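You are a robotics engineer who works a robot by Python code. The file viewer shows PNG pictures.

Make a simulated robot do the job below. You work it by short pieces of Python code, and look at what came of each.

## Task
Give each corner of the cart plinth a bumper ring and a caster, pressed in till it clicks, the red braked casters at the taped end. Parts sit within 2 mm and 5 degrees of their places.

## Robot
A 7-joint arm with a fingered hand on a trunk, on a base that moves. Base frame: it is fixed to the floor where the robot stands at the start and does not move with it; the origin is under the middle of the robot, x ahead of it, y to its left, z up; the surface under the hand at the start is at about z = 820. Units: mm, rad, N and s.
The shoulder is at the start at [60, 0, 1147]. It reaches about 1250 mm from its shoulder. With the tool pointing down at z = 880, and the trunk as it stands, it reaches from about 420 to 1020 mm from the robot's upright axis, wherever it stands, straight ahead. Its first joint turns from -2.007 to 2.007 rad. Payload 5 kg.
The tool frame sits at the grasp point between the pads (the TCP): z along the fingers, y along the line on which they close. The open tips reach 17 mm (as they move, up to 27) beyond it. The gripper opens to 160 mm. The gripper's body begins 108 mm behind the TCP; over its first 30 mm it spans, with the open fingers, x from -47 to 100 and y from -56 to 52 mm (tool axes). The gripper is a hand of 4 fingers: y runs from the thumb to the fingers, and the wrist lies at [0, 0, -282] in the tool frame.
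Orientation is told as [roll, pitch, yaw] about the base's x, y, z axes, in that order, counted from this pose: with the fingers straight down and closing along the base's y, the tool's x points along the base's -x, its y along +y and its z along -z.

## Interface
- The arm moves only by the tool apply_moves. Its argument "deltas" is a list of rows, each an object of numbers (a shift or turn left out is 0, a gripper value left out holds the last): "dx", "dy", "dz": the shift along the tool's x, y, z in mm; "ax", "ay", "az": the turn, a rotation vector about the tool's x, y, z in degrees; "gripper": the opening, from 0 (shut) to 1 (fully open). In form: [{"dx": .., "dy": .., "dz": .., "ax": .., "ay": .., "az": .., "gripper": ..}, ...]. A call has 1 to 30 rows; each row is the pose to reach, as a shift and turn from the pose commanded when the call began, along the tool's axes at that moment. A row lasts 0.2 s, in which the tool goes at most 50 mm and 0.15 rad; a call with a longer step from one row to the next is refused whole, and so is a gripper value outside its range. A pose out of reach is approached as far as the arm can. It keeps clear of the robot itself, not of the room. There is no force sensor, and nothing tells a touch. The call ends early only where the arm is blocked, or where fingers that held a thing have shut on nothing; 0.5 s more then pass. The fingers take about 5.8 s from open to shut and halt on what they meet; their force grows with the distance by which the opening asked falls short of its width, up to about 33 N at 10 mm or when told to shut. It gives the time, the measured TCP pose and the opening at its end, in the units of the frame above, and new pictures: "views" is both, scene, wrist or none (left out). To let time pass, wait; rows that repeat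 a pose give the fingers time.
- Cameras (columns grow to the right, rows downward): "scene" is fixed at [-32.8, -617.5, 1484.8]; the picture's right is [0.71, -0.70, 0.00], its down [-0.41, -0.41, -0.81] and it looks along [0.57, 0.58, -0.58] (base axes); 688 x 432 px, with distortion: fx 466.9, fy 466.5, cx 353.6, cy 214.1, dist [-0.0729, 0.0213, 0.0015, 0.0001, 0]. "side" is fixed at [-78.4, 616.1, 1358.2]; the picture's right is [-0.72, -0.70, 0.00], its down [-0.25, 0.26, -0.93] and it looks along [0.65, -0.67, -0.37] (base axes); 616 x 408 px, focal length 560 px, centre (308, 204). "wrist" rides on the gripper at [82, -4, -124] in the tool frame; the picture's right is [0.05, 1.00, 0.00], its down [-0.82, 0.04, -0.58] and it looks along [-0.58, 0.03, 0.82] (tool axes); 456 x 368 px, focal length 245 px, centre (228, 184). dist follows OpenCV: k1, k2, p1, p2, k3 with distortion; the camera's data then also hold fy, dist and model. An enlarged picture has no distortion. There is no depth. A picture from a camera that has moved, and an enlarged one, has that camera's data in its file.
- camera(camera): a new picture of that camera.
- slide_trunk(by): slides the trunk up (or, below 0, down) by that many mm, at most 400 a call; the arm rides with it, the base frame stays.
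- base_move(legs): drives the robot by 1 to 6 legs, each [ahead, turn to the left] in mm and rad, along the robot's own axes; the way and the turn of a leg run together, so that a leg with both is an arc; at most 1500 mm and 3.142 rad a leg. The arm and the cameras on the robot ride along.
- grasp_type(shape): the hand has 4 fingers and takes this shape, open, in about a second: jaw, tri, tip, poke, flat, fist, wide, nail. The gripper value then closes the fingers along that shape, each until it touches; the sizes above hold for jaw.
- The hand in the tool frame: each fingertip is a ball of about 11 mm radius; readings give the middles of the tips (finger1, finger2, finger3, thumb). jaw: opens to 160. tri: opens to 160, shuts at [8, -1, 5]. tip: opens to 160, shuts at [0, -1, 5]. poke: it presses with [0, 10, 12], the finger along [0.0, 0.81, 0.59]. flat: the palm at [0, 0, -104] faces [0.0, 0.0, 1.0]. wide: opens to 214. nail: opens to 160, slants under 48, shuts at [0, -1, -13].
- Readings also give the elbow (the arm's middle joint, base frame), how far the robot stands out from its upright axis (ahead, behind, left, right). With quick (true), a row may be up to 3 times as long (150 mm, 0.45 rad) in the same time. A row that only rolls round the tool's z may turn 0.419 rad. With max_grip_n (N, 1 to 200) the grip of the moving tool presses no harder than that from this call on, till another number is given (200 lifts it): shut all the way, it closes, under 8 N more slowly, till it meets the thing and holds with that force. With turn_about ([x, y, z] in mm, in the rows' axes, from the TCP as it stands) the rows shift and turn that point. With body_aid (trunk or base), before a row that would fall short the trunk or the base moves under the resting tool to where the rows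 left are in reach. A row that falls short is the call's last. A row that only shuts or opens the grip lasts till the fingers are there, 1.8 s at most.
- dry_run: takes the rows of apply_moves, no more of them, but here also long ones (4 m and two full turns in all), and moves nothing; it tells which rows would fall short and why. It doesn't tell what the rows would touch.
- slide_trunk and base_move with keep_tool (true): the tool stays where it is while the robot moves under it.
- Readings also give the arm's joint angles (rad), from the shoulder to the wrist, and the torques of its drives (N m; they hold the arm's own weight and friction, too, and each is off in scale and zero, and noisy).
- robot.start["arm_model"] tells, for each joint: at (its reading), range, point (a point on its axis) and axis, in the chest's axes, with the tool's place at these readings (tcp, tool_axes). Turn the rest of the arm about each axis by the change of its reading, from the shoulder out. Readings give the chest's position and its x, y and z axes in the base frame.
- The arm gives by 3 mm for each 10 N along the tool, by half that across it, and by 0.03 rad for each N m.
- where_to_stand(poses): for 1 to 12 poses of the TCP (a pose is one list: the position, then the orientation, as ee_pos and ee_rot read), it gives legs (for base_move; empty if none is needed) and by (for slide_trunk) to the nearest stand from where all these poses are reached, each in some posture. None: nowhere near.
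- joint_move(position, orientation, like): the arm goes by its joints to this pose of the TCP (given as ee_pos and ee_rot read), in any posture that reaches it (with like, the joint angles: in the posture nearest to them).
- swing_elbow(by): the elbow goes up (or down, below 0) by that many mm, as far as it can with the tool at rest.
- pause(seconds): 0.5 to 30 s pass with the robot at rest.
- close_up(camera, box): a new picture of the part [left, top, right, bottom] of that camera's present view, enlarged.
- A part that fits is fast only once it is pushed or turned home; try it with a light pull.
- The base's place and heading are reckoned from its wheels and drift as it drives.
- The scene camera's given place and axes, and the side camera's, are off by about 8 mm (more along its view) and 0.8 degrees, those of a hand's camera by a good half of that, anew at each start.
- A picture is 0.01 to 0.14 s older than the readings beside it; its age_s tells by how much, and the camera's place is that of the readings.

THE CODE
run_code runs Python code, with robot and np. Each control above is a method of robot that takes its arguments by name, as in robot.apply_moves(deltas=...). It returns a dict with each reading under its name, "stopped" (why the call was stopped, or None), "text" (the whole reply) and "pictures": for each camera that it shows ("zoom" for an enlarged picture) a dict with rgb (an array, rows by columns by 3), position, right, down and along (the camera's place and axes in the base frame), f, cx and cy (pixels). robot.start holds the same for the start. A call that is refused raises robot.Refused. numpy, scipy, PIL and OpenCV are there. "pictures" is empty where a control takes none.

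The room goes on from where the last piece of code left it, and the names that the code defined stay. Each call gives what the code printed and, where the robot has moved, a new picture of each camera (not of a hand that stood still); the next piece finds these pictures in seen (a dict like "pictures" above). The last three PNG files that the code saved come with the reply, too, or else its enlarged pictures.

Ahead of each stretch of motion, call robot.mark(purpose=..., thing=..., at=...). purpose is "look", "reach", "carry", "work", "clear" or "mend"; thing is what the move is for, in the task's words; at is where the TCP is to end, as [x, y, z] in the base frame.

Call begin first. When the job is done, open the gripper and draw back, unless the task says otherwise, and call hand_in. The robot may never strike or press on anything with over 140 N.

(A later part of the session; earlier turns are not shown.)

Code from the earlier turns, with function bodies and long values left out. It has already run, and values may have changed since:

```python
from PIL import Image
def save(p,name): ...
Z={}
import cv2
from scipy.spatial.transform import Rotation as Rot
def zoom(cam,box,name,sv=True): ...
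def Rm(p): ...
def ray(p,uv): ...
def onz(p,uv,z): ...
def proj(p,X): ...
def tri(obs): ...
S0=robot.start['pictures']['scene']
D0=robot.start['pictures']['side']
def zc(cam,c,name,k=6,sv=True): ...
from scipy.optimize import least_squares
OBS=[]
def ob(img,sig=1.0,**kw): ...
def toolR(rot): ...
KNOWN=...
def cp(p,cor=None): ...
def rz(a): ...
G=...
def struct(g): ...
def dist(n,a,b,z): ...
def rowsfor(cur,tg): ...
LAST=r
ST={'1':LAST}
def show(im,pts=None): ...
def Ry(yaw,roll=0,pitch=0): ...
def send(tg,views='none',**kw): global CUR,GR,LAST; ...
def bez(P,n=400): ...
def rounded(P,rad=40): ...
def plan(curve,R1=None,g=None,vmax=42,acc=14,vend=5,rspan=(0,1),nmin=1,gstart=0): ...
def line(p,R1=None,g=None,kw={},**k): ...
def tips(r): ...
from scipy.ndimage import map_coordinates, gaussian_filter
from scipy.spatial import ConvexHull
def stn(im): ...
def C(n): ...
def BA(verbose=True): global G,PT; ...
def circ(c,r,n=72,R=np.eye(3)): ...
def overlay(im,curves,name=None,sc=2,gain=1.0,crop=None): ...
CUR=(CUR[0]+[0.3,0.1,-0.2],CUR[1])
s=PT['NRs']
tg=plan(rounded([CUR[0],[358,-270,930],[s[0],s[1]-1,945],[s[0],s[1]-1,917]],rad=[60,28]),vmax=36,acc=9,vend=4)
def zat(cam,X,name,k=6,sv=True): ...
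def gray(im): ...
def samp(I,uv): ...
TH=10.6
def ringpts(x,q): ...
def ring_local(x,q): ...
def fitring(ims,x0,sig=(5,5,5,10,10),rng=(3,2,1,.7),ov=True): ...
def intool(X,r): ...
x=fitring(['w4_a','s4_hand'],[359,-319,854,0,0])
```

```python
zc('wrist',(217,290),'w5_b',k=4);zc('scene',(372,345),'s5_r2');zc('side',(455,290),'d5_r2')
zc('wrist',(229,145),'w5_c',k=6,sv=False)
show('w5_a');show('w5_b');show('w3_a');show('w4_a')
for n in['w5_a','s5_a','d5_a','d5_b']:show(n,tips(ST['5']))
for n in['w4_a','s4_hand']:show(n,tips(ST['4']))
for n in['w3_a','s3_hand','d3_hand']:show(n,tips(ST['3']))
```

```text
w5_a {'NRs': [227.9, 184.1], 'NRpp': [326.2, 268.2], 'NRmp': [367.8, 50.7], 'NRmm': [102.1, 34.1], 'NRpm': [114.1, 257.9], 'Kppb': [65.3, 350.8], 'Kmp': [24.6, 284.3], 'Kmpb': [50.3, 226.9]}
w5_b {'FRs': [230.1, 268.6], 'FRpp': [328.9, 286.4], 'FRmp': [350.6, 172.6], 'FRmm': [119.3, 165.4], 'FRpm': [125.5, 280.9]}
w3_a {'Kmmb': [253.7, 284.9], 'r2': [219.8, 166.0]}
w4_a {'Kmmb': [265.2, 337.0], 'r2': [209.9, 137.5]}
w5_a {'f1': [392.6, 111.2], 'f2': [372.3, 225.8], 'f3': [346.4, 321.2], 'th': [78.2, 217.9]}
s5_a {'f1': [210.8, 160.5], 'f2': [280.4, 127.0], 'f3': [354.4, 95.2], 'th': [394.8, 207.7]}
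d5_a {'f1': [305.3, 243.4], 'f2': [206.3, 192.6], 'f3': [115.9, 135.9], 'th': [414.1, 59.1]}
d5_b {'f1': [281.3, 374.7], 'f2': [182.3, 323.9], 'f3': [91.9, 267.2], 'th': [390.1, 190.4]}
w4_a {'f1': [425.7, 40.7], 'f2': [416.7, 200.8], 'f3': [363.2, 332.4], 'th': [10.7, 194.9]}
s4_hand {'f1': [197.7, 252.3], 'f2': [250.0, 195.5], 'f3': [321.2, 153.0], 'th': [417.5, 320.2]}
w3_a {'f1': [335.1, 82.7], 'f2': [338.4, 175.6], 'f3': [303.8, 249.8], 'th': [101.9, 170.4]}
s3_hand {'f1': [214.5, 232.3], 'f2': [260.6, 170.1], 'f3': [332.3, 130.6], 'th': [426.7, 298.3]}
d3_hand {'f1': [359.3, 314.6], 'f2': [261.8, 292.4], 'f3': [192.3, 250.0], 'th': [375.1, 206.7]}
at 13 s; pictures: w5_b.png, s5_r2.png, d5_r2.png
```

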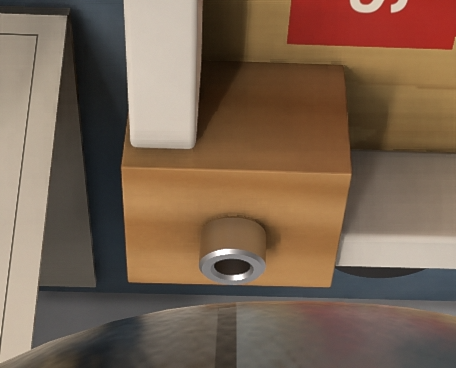

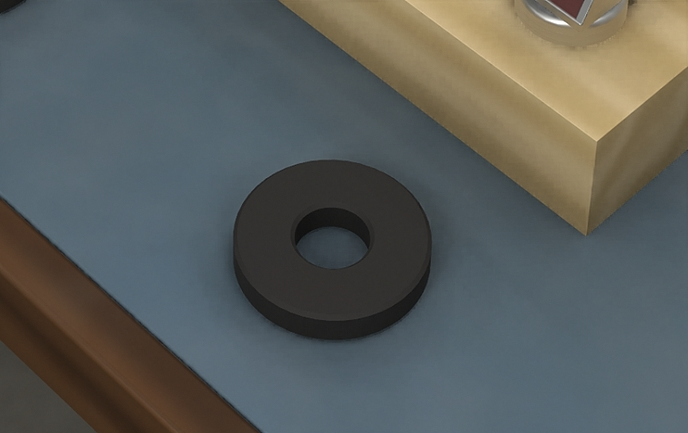

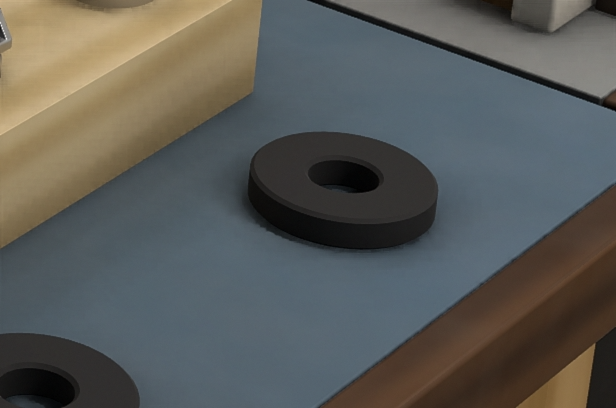

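```python
def ball(im,c,r,n=48):
    q=C(im);d=c-q['position'];d/=np.linalg.norm(d);a=np.cross(d,[0,0,1.]);a/=np.linalg.norm(a);return circ(c,r,n,np.array([a,np.cross(d,a),d]).T)
def ovt(im,r,**k):overlay(im,[ball(im,X,12 if n=='th' else 10.5) for n,X in tips(r).items()],**k)
ovt('d5_a',ST['5'],gain=1.8);ovt('w5_a',ST['5'],gain=1.5);ovt('d3_hand',ST['3'],gain=2)
```

```text
at 13 s; pictures: ov_d5_a.png, ov_w5_a.png, ov_d3_hand.png
```

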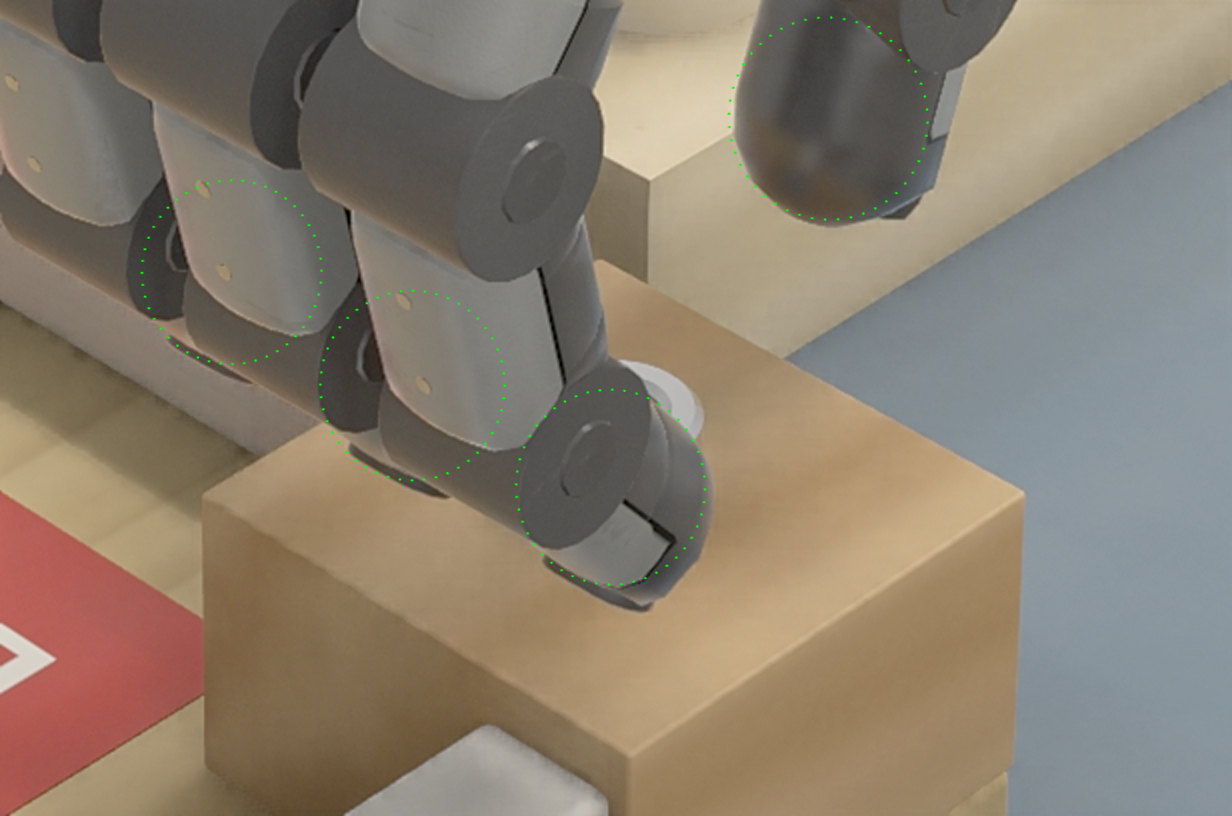

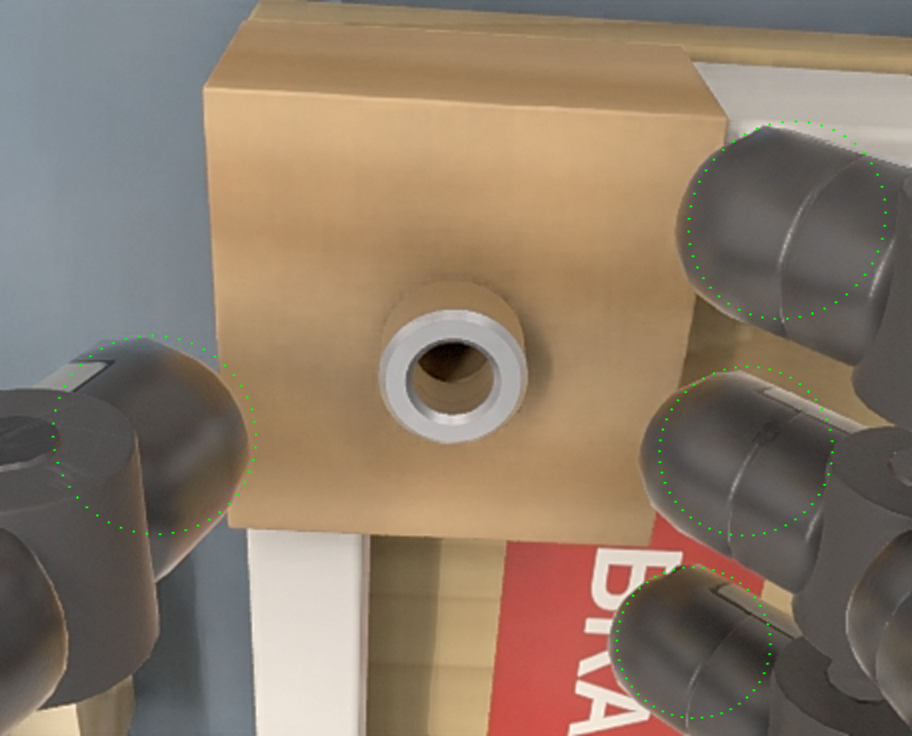

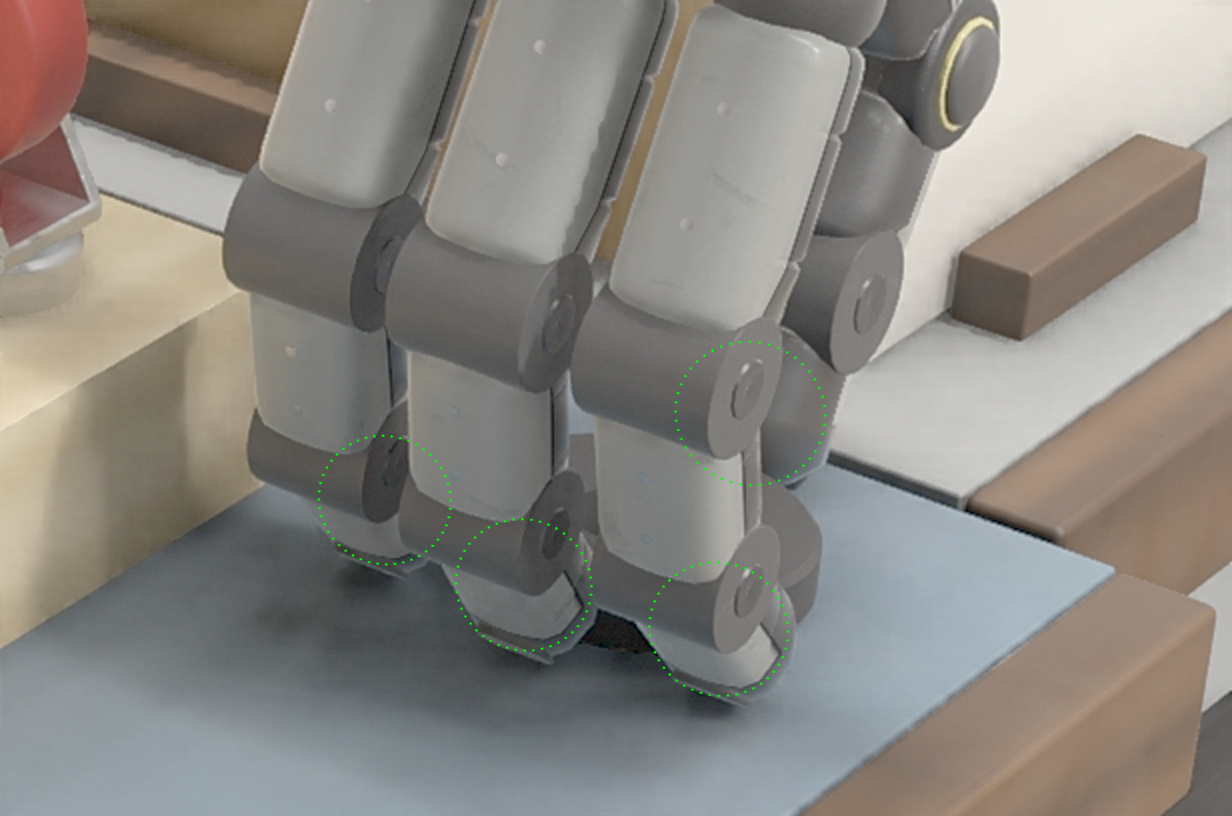

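```python
ob('w5_a',NRmm=(102,43.5),NRmp=(363.5,57.5),NRpm=(114.5,263.5),NRs=(226.5,189.5))
ob('w5_b',FRs=(232.5,266),FRpp=(331,287),FRmp=(352,173),FRmm=(121,166),FRpm=(127,282))
ob('w3_a',Kmmb=(255,288));ob('w4_a',Kmmb=(263.5,338))
ob('w5_a',sig=3,f1_5=(391,112.5),f2_5=(367,227),f3_5=(346,321.5),th_5=(74,218.5))
ob('d5_a',sig=3,f1_5=(306,246),th_5=(415,61))
ob('s5_a',sig=3,f1_5=(210,164),f2_5=(283,130),f3_5=(352,98))
for n,X in tips(ST['5']).items():KNOWN[n+'_5']=(X,0.7)
OBS[:]=[o for o in OBS if not(o[1]=='NRb' or (o[0],o[1]) in[('s_NR','NRpp'),('s_L','NLpp')])]
BA()
x=fitring(['w2_ring','s_r2','d2_hand'],[359.5,-320,830,0,0],ov=False)
x=fitring(['w3_a','s3_hand'],[360,-319,830,0,0],sig=(5,5,5,.3,.3),ov=False);print(intool(x[:3],ST['3']))
x=fitring(['w4_a','s4_hand'],[359,-319,853,0,0],ov=False);print(intool(x[:3],ST['4']))
p=onz(C('s5_r2'),(332,236),G['zr']);R2=fitring(['s5_r2','d5_r2'],[*p,0,0],ov=False)
```

```text
cost 48.786958762693125 {'scene': array([-0.64,  0.27,  0.25, -0.63, -1.56,  7.67]), 'side': array([-0.17, -0.23,  0.08, -1.94, -1.27, -6.06]), 'wrist': array([ 0.62,  0.1 , -0.41, -0.91,  4.48, -0.64])}
{'0': array([-0.05, -0.01,  0.01, -0.21, -0.57, -2.06]), '1': array([ 0.04, -0.05,  0.03,  0.11,  0.06,  0.28]), '2': array([ 0.06,  0.03,  0.02, -0.21,  0.27,  0.04]), '3': array([-0.05,  0.03, -0.  , -0.23, -0.34,  0.06]), '4': array([ 0.02, -0.03,  0.  ,  0.21,  0.1 , -0.02]), '5': array([-0.01,  0.03, -0.08,  0.1 , -0.02, -0.3 ])}
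{'px': (483.43, 0.6), 'py': (290.17, 0.6), 'pa': (-0.72, 0.1), 'hx': (114.73, 0.2), 'hy': (174.85, 0.2), 'bx': (34.69, 0.1), 'by': (34.75, 0.1), 'zb': (878.13, 0.5), 'zs': (890.3, 0.5), 'zt': (821.34, 0.5), 'kx': (456.55, 0.4), 'ky': (-129.52, 0.4), 'ka': (-0.79, 0.1), 'khx': (34.92, 0.1), 'khy': (174.69, 0.2), 'kz': (862.56, 0.5), 'r1x': (359.93, 0.5), 'r1y': (-88.22, 0.5), 'r2x': (359.35, 0.5), 'r2y': (-320.33, 0.4), 'zr': (831.76, 0.5)}
[('w5_b', 'FRs', [-0.7, 2.4])]
ring ['w2_ring', 's_r2', 'd2_hand'] [ 359.65 -320.26  831.35   -0.19   -0.31] n [132, 136, 111] med 0.42
ring ['w3_a', 's3_hand'] [ 360.54 -318.89  830.73   -0.79   -1.35] n [99, 80] med 0.73
[-0.84  2.1   7.57]
ring ['w4_a', 's4_hand'] [ 359.51 -318.25  853.3    -0.1    -0.47] n [122, 95] med 0.41
[-0.61  1.65  8.8 ]
ring ['s5_r2', 'd5_r2'] [ 359.42 -257.    831.32   -0.37   -0.52] n [135, 107] med 0.35
at 13 s; pictures: none, as the robot has not moved
```

```python
T=tips(ST['5'])
for n,a,b in[('f1',(323,305),(201,198)),('th',(452,109),(397,259)),('f1',(293,230),(148,107)),('th',(483,-5),(371,184)),('f1',(267,90),(104,5))]:
    X,e=tri([(C('d5_a'),a),(C('s5_a'),b)]);print(n,X-T[n],np.round(e,1))
def crop(im,box,name,k=4,gain=1.8):
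    I=Image.fromarray(np.clip(255*(Z[im]['rgb']/255.)**(1/gain),0,255).astype(np.uint8)).crop(box);I.resize((I.width*k,I.height*k),Image.BICUBIC).save(name+'.png')
crop('s5_a',(100,40,480,280),'c1',3,2.2);crop('s3_hand',(140,130,520,370),'c2',3,2.2);crop('d3_hand',(120,130,460,380),'c3',3,2.2)
```

```text
f1 [ -5.21   0.53 -13.04] [0.2 0.2]
th [ -5.58  -7.3  -14.49] [0. 0.]
f1 [-10.61  17.9   19.3 ] [0.8 0.8]
th [-12.25  -8.46  20.67] [0.7 0.7]
f1 [-13.14  28.38  59.33] [0.4 0.4]
at 13 s; pictures: c1.png, c2.png, c3.png
```

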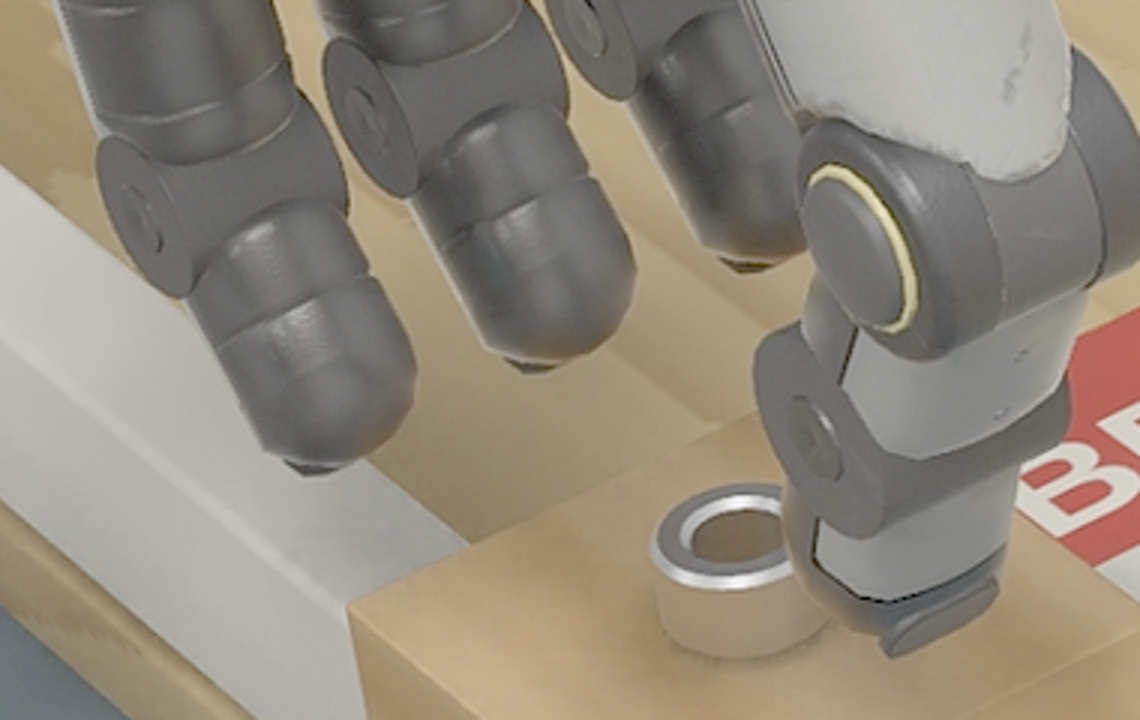

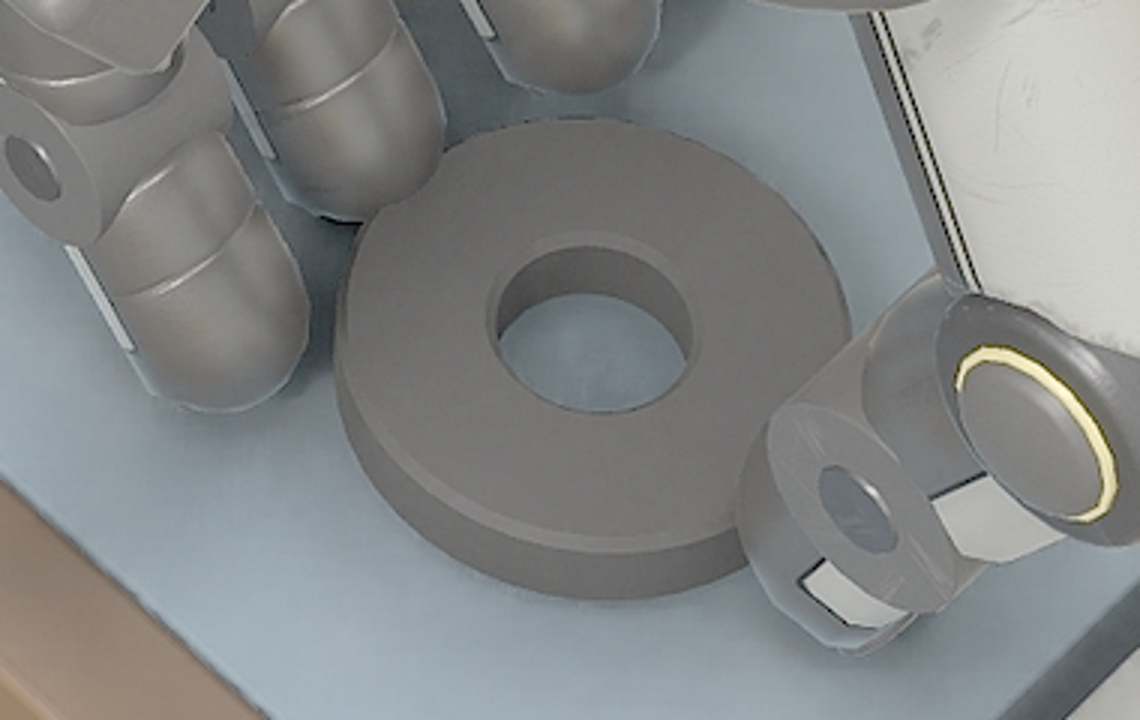

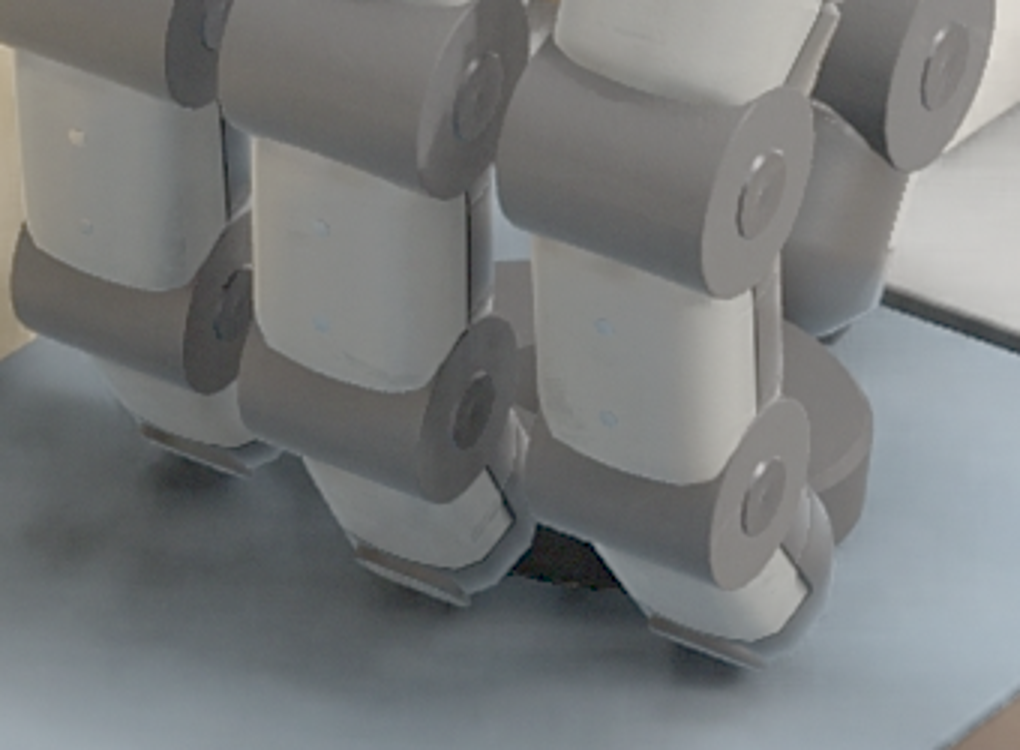

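```python
robot.mark(purpose='mend',thing='bumper ring',at=[R2[0],R2[1],836.3])
p=np.array([R2[0]-0.2,R2[1]+0.3,836.3])
tg=plan(rounded([CUR[0],CUR[0]+[0,-40,12],[p[0],p[1],905],p],rad=[30,50]),g=70/160,vmax=42,acc=12,vend=3)
print(len(tg));send(tg,max_grip_n=200);ST['6']=LAST
```

```text
14
cmd [ 359.22 -256.7   836.3 ] meas [359.2, -257.4, 837.9] d [-0.02 -0.7   1.6 ] rot [ 0.23  0.06 -0.06] open 69.4  
  tips [[30.4, 44.6, 5.4], [0.3, 44.3, 6.3], [-29.6, 44.7, 5.7], [0.1, -47.1, 4.0]] tq [-2.18, -37.44, 0.72, -4.94, 0.21, 0.33, -0.07] chest [-111.9, -0.4, 1147.6]
at 16 s; pictures: scene, wrist, side
```

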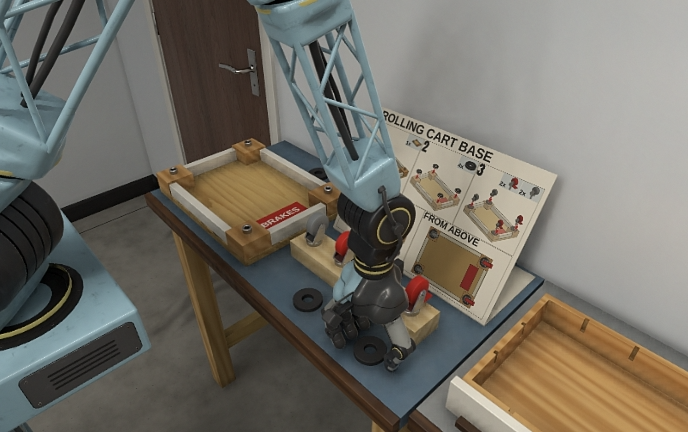

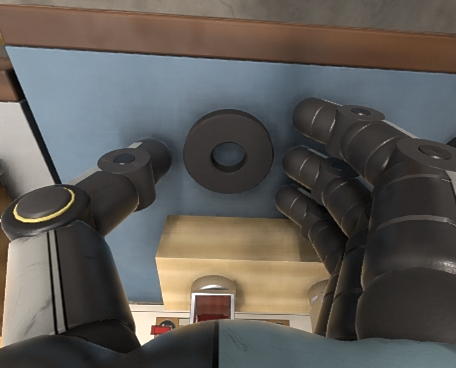

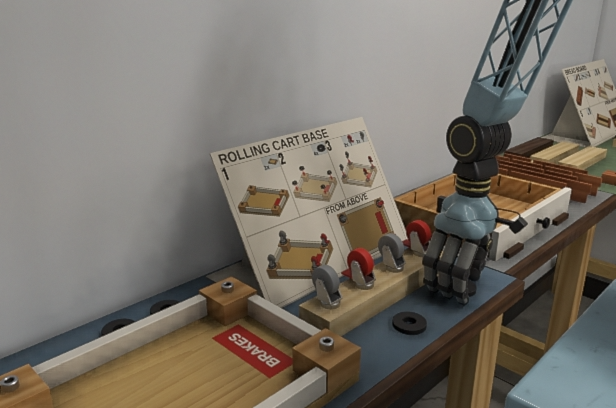

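```python
send([(CUR[0],CUR[1],0)],max_grip_n=4);ST['7']=LAST
zc('wrist',(232,155),'w7_a',k=3.2);zat('scene',R2[:3],'s7_a',sv=False)
x=fitring(['w7_a','s7_a'],R2,ov=False);print(intool(x[:3],LAST),LAST['time'])
```

```text
cmd [ 359.22 -256.7   836.3 ] meas [359.2, -256.0, 839.3] d [-0.02  0.7   3.  ] rot [ 0.29 -0.4   0.17] open 42.0  
  tips [[29.6, 18.8, 6.3], [-0.2, 36.0, 6.4], [-29.2, 15.4, 7.2], [-0.3, -41.8, 3.2]] tq [-1.43, -36.67, -1.58, -6.48, -0.04, 0.18, 0.06] chest [-111.7, -0.3, 1147.4]
ring ['w7_a', 's7_a'] [ 358.37 -262.62  833.23   -0.19    1.09] n [101, 82] med 0.94
[ 0.89 -6.65  6.03] 20.8
at 21 s; pictures: scene, wrist, side, w7_a.png
```

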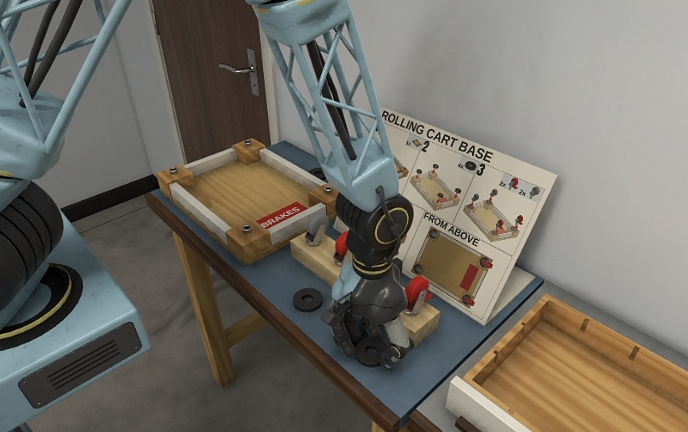

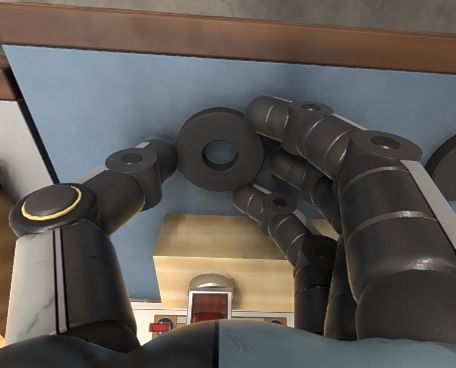

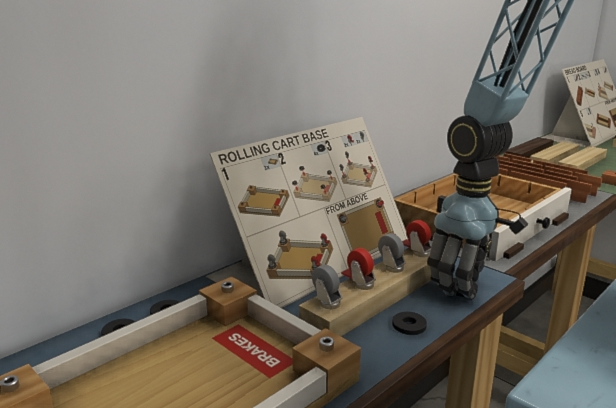

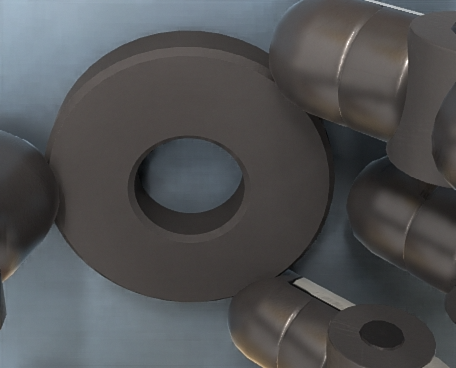

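```python
x7=fitring(['w7_a','s7_a'],x,ov=False);print(intool(x7[:3],LAST))
robot.mark(purpose='carry',thing='bumper ring',at=[366.5,122,896])
line([359.2,-255,856],vmax=8,acc=5,vend=7);ST['8']=LAST
zc('wrist',(225,155),'w8_a',k=3.2);zc('scene',(372,340),'s8_a',sv=False)
x8=fitring(['w8_a','s8_a'],x7+[0,1,16.5,0,0],ov=False);print(intool(x8[:3],LAST),LAST['time'])
zc('wrist',(225,155),'w8_b',k=3.2);zc('scene',(372,340),'s8_b')
x8b=fitring(['w8_b','s8_b'],x8,ov=False);print(intool(x8b[:3],LAST))
```

```text
ring ['w7_a', 's7_a'] [ 358.34 -262.63  833.32   -0.08    1.19] n [101, 84] med 0.91
[ 0.93 -6.65  5.94]
cmd [ 359.2 -255.   856. ] meas [358.2, -254.3, 855.9] d [-1.   0.7 -0.1] rot [ 0.06  0.   -0.06] open 28.1 STOP stopped in row 3: the held thing left the tool; the commanded pose is now the measured one
  tips [[29.7, 14.3, 6.8], [0.7, 30.0, 6.1], [-30.1, 6.1, 7.5], [0.0, -34.7, 4.7]] tq [-0.75, -39.85, 0.75, -7.23, 0.11, 0.12, -0.19] chest [-111.7, -0.4, 1147.4]
ring ['w8_a', 's8_a'] [ 354.4  -264.79  846.44   22.08  -24.58] n [20, 6] med 1.16
[  3.79 -10.5    9.45] 21.9
ring ['w8_b', 's8_b'] [ 350.95 -264.9   850.02   33.68  -20.14] n [31, 8] med 0.46
[  7.24 -10.61   5.87]
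at 23 s; pictures: scene, wrist, side, w8_a.png, w8_b.png, s8_b.png
```

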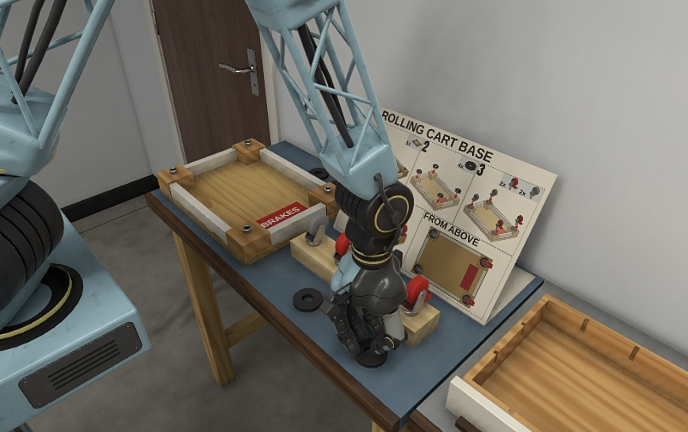

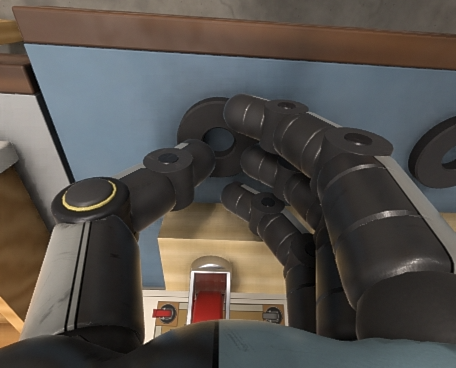

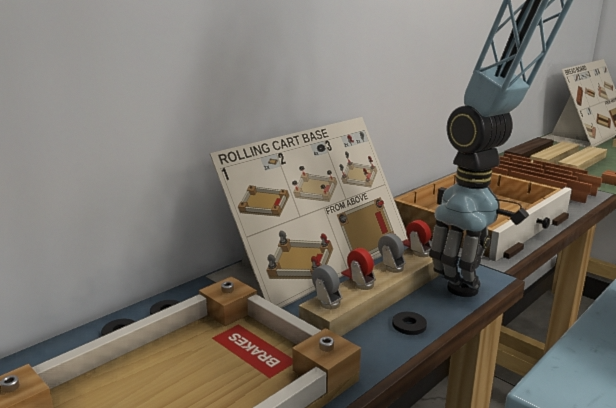

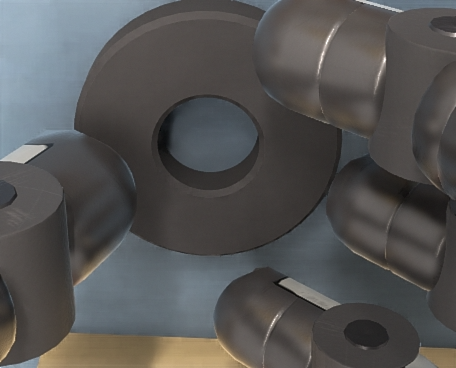

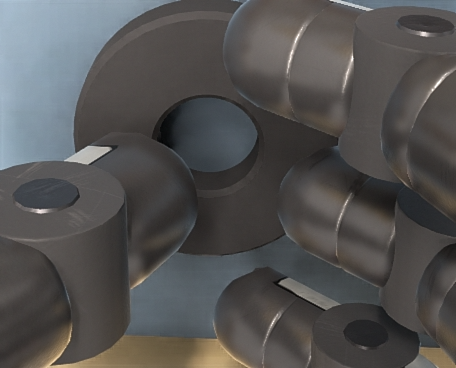

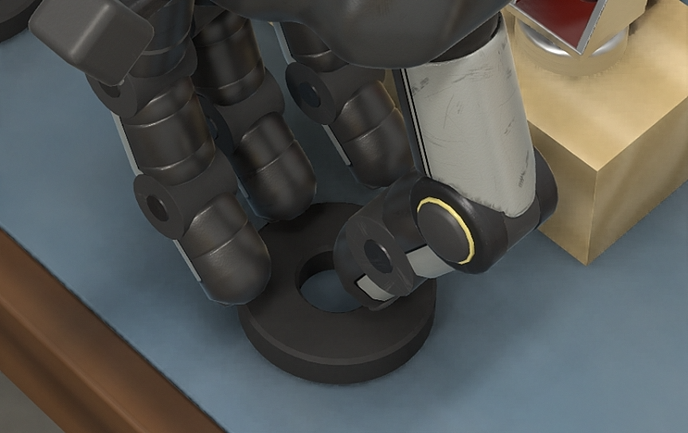

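```python
def sync(r=None):
    global CUR
    r=r or LAST;CUR=(np.array(r['ee_pos'],float),toolR(r['ee_rot']))
CUR=(np.array([358.7,-254.6,856.0]),Ry(0))
robot.mark(purpose='mend',thing='bumper ring',at=[359,-260,876])
line([359,-260,876],Ry(0,roll=1.8),g=0.5,vmax=12,acc=8,kw=dict(max_grip_n=200))
r=robot.grasp_type(shape='tip');LAST=r;GR=1.0;print(r['text']);ST['9']=r
zc('wrist',(228,130),'w9_a',k=3.2);zc('scene',(372,345),'s9_a',sv=False);zc('side',(460,287),'d9_a',sv=False)
R2=fitring(['w9_a','s9_a'],[359,-261,831.3,0,0],sig=(5,5,5,.3,.3),rng=(4,3,2,1,.7),ov=False)
```

```text
cmd [ 359. -260.  876.] meas [360.3, -258.2, 877.3] d [1.3 1.8 1.3] rot [ 1.6  -0.17  0.06] open 59.0  
  tips [[30.1, 40.2, 6.1], [-0.2, 40.8, 5.9], [-30.0, 40.9, 7.5], [-0.3, -42.2, 3.7]] tq [-2.26, -39.53, 1.23, -8.06, 0.3, 0.17, -0.08] chest [-111.5, -0.3, 1147.4]
time: 25.3
ee_pos: [360.0, -258.4, 877.2]
ee_rot: [0.03, -0.003, 0.001]
opening: 159.4
shape: tip
fingertips: [[30.3, 120.8, -12.0], [-0.2, 89.8, 5.5], [-29.6, 118.0, -8.8], [0.1, -88.6, 5.5]]
joint angles: [0.867, 0.513, 0.333, 2.258, -0.332, 0.429, -1.84]
joint torques: [-2.19, -38.66, 1.44, -7.81, 0.21, 0.14, -0.11]
elbow: [140.2, -206.8, 1562.8]
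trunk travel left (down, up): [-502.0, 488.0]
robot x, y, heading: [-110.1, -1.2, 0.0]
stands out: [533.0, 310.0, 350.0, 364.0]
chest position: [-111.5, -0.5, 1147.4]
chest axes: [[1.0, -0.0003, -0.0001], [0.0003, 1.0, 0.0001], [0.0001, -0.0001, 1.0]]
ring ['w9_a', 's9_a'] [ 358.26 -260.16  829.36    0.2    -2.26] n [132, 127] med 0.93
at 25 s; pictures: scene, wrist, side, w9_a.png
```

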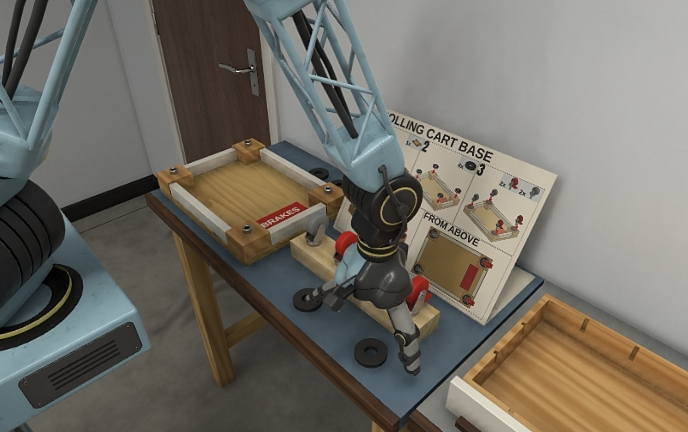

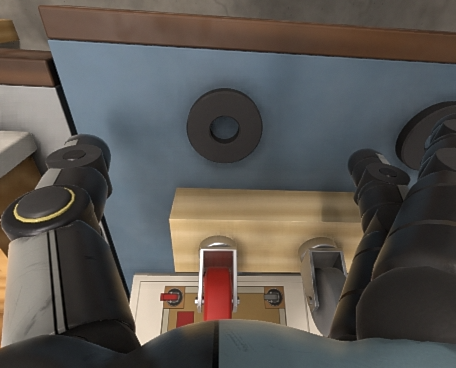

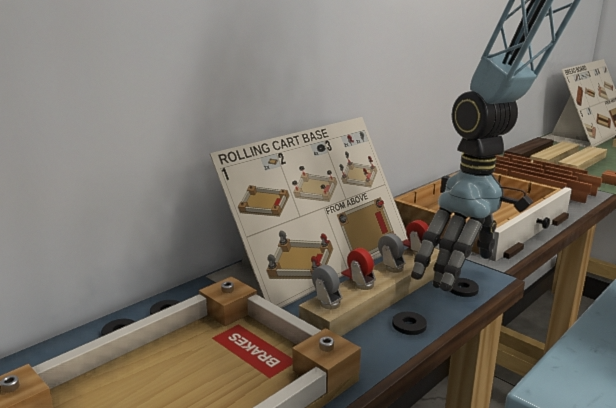

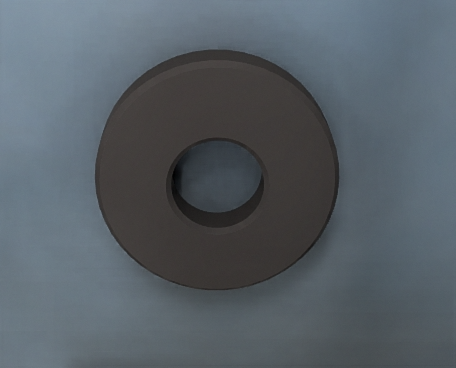

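```python
R2=fitring(['s9_a','d9_a'],[359,-261,831.3,0,0],sig=(5,5,5,.03,.03),ov=False)
for im,x0 in[('w9_a',R2),('w2_ring',[359.6,-320.3,831.3,0,0]),('w8_a',R2),('w7_a',R2)]:
    x=fitring([im],x0,sig=(5,5,5,.003,.003),ov=False)
for n in['w7_a','w8_a','w9_a','w2_ring','w3_a','w4_a','w5_a']:
    r=ST[stn(n)];print(n,intool(Z[n]['position'],r),toolR(r['ee_rot']).T@Z[n]['along']*100)
```

```text
ring ['s9_a', 'd9_a'] [ 356.88 -261.21  831.27   -0.01   -0.01] n [127, 81] med 0.68
ring ['w9_a'] [ 358.17 -260.21  831.03   -0.01   -0.01] n [131] med 0.15
ring ['w2_ring'] [ 359.68 -320.3   831.58    0.      0.  ] n [132] med 0.12
ring ['w8_a'] [ 357.82 -259.97  830.47   -0.01   -0.01] n [94] med 0.3
ring ['w7_a'] [ 358.9  -262.85  832.1    -0.01   -0.01] n [102] med 0.49
w7_a [  81.44   -4.63 -125.5 ] [-57.77   2.85  81.57]
w8_a [  80.5    -2.46 -124.4 ] [-57.74   2.96  81.59]
w9_a [  81.03   -3.89 -124.52] [-57.45   2.94  81.8 ]
w2_ring [  82.3   -2.1 -125.8] [-57.63   2.9   81.68]
w3_a [  81.1    -2.45 -126.11] [-57.7    3.06  81.62]
w4_a [  81.7   -2.8 -125.3] [-57.71   2.96  81.61]
w5_a [  80.5   -3.6 -124. ] [-57.66   3.07  81.65]
at 25 s; pictures: none, as the robot has not moved
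```

```python
CUR=(np.array([360.1,-258.4,877.1]),Ry(0.04,roll=1.75,pitch=-0.1))
RG=Ry(0,roll=1.8)
robot.mark(purpose='mend',thing='bumper ring',at=[357.7,-261,837.2])
line([357.7,-261,837.2],RG,g=66/160,vmax=4,acc=2,vend=1,nmin=17);ST['10']=LAST
print({k:v for k,v in tips(LAST).items()})
zc('wrist',(228,155),'w10_a',k=3.2)
x=fitring(['w10_a'],[357.7,-260.6,831.3,0,0],sig=(5,5,5,.003,.003),ov=False);print(intool(x[:3],LAST))
```

```text
cmd [ 357.7 -261.   837.2] meas [355.6, -263.3, 839.6] d [-2.1 -2.3  2.4] rot [ 1.2  -0.11  0.  ] open 64.8  
  tips [[30.1, 123.8, -15.8], [0.2, 43.4, 6.1], [-30.5, 124.5, -15.8], [0.8, -45.3, 4.6]] tq [-1.78, -37.82, 0.89, -6.74, 0.13, -0.02, -0.1] chest [-111.8, -0.4, 1147.5]
{'f1': array([ 325.46, -139.86,  857.94]), 'f2': array([ 355.41, -219.78,  834.41]), 'f3': array([ 386.06, -139.16,  858.07]), 'th': array([ 354.81, -308.49,  834.05])}
ring ['w10_a'] [ 356.83 -261.83  830.57    0.     -0.  ] n [133] med 0.47
[-1.21  1.28  9.07]
at 29 s; pictures: scene, wrist, side, w10_a.png
```

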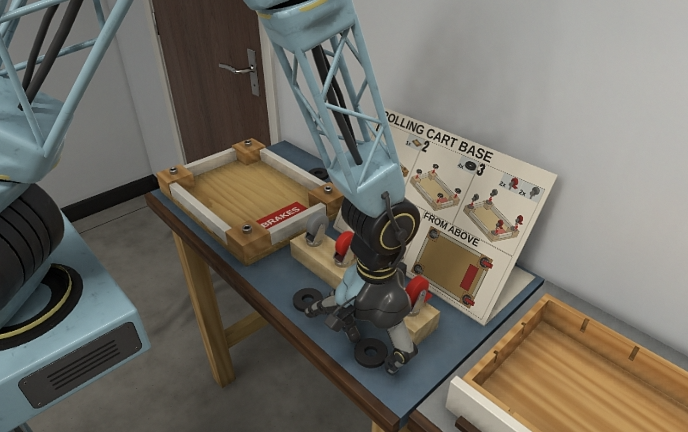

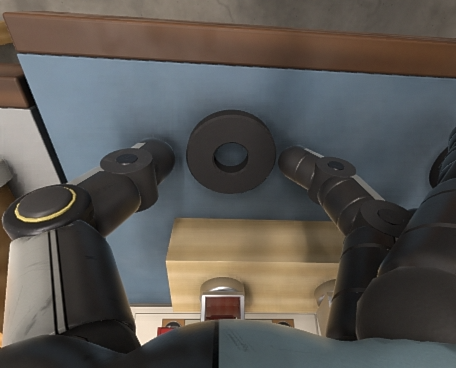

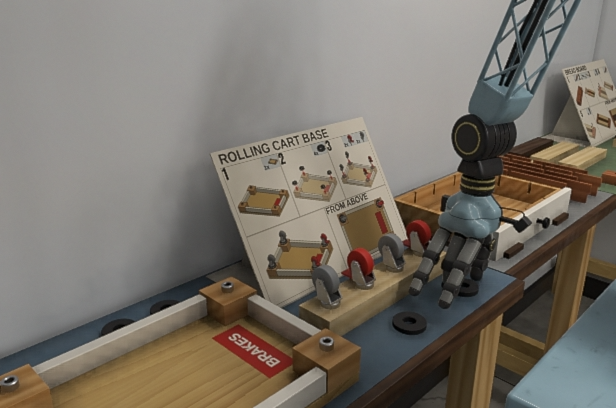

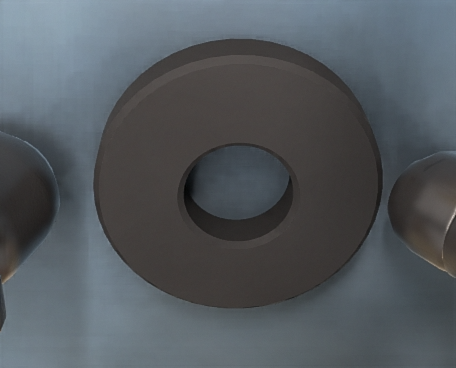

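```python
RG=Ry(0,roll=0.5)
send([([358.3,-260.5,836.3],RG,None)])
print({k:v for k,v in tips(LAST).items() if k in('f2','th')})
send([(CUR[0],RG,0)],max_grip_n=5);ST['11']=LAST
print({k:v for k,v in tips(LAST).items() if k in('f2','th')},LAST['time'])
zc('wrist',(228,155),'w11_a',k=3.2);zc('scene',(372,345),'s11_a');zc('side',(460,287),'d11_a')
x=fitring(['w11_a'],[357.7,-260.6,831.3,0,0],sig=(5,5,5,.003,.003),ov=False);print(intool(x[:3],LAST))
```

```text
cmd [ 358.3 -260.5  836.3] meas [357.6, -262.8, 838.9] d [-0.7 -2.3  2.6] rot [ 0.06  0.   -0.17] open 64.8  
  tips [[30.1, 123.8, -15.8], [0.2, 43.4, 6.1], [-30.5, 124.5, -15.8], [-0.3, -46.2, 3.2]] tq [-1.96, -35.96, 2.8, -6.83, 0.22, -0.44, -0.11] chest [-111.7, -0.4, 1147.6]
{'f2': array([ 357.53, -219.39,  832.84]), 'th': array([ 357.76, -309.  ,  835.65])}
cmd [ 358.3 -260.5  836.3] meas [357.1, -263.9, 838.2] d [-1.2 -3.4  1.9] rot [ 0.06 -0.11 -0.06] open 52.6  
  tips [[30.4, 112.8, -6.5], [0.1, 35.3, 5.9], [-29.8, 113.0, -6.1], [-0.3, -40.1, 3.6]] tq [-1.14, -35.73, 2.34, -4.94, 0.32, 0.26, -0.14] chest [-111.2, -0.4, 1147.5]
{'f2': array([ 357.05, -228.59,  832.34]), 'th': array([ 357.37, -304.  ,  834.56])} 31.7
ring ['w11_a'] [ 358.63 -263.83  832.63    0.      0.  ] n [114] med 0.45
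[-1.52  0.07  5.57]
at 32 s; pictures: scene, wrist, side, w11_a.png, s11_a.png, d11_a.png
```

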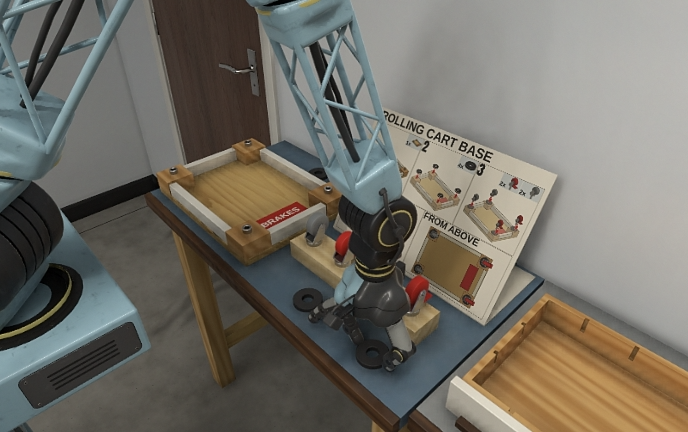

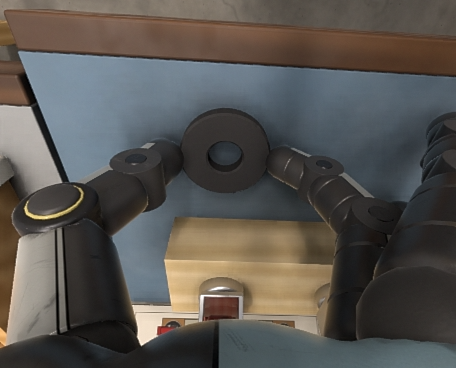

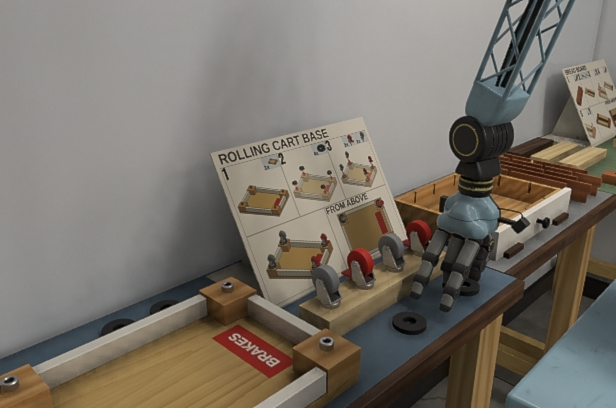

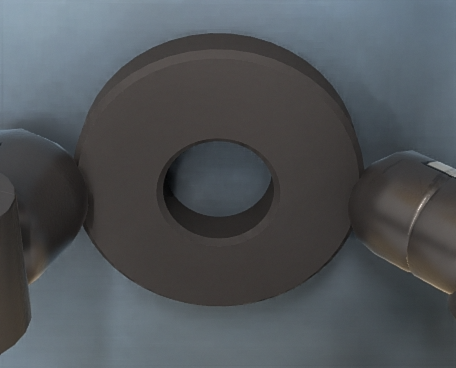

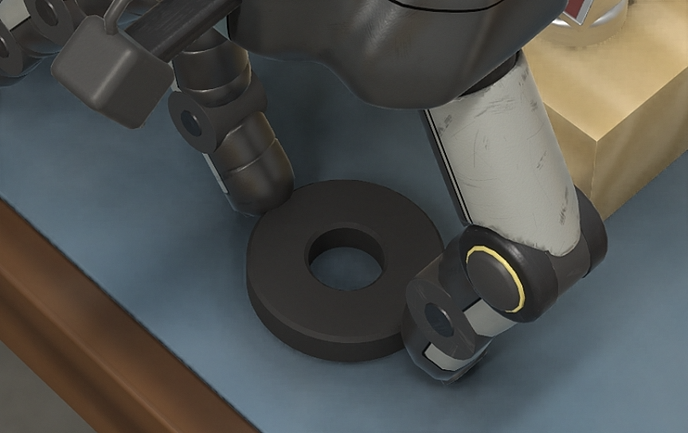

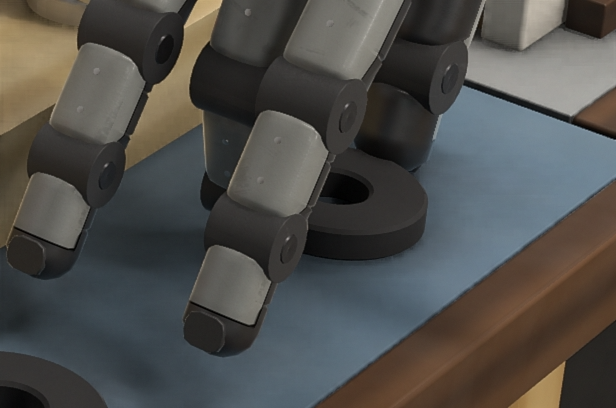

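```python
ws=['w2_ring','w3_a','w4_a','w5_a','w7_a','w8_a','w9_a','w10_a','w11_a','w1_a']
WP=np.mean([intool(Z[n]['position'],ST[stn(n)]) for n in ws],0)
WR=Rot.from_matrix([Rm(Z[n])@toolR(ST[stn(n)]['ee_rot']) for n in ws]).mean().as_matrix()
print(WP)
def attool(im,pos=(0,0,0),R=None,name=None):
    R=Ry(0) if R is None else R
    p=dict(Z[im]);p['position']=np.array(pos)+R@WP;p['right'],p['down'],p['along']=WR@R.T
    name=name or 'w9999_t';Z[name]=p;return name
def ringhand(im,x0=(0,0,-7,0,0),**k):return fitring([attool(im)],x0,sig=(5,5,5,3,3),ov=False,**k)
for n in['w3_a','w4_a','w7_a','w10_a']:ringhand(n,(0,-4 if n=='w7_a' else 1,-7,0,0))
h0=ringhand('w11_a')
robot.mark(purpose='carry',thing='bumper ring',at=[366.5,117,896])
line(CUR[0]+[0,0,20],vmax=8,acc=5,vend=7);ST['12']=LAST;print(LAST['time'])
zc('wrist',(228,155),'w12_a',k=3.2)
h1=ringhand('w12_a',h0)
zc('scene',(372,340),'s12_a')
zc('wrist',(228,155),'w12_b',k=3.2,sv=False)
h2=ringhand('w12_b',h1)
```

```text
[  81.07   -3.05 -125.09]
ring ['w9999_t'] [ 0.79  1.67 -6.65 -0.31  0.77] n [98] med 0.29
ring ['w9999_t'] [ 0.95  1.09 -8.69 -0.09  0.27] n [122] med 0.27
ring ['w9999_t'] [-0.24 -5.16 -7.54  0.11  0.72] n [101] med 0.46
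ring ['w9999_t'] [ 1.01  2.19 -7.68 -0.96 -0.02] n [133] med 0.48
ring ['w9999_t'] [-0.18 -1.9  -6.67  0.31  0.06] n [114] med 0.41
cmd [ 358.3 -260.5  856.3] meas [357.3, -261.7, 855.2] d [-1.  -1.2 -1.1] rot [ 0.46 -0.06  0.  ] open 51.9  
  tips [[29.4, 100.8, 2.0], [0.1, 35.3, 5.9], [-30.8, 101.5, 1.4], [0.5, -38.3, 3.9]] tq [-1.17, -39.18, 1.57, -7.72, 0.32, 0.2, -0.18] chest [-111.3, -0.3, 1147.5]
32.7
ring ['w9999_t'] [-0.17 -1.83 -6.99 -0.04 -0.05] n [114] med 0.12
ring ['w9999_t'] [-0.18 -1.84 -6.97  0.01 -0.07] n [113] med 0.36
at 33 s; pictures: scene, wrist, side, w12_a.png, s12_a.png
```

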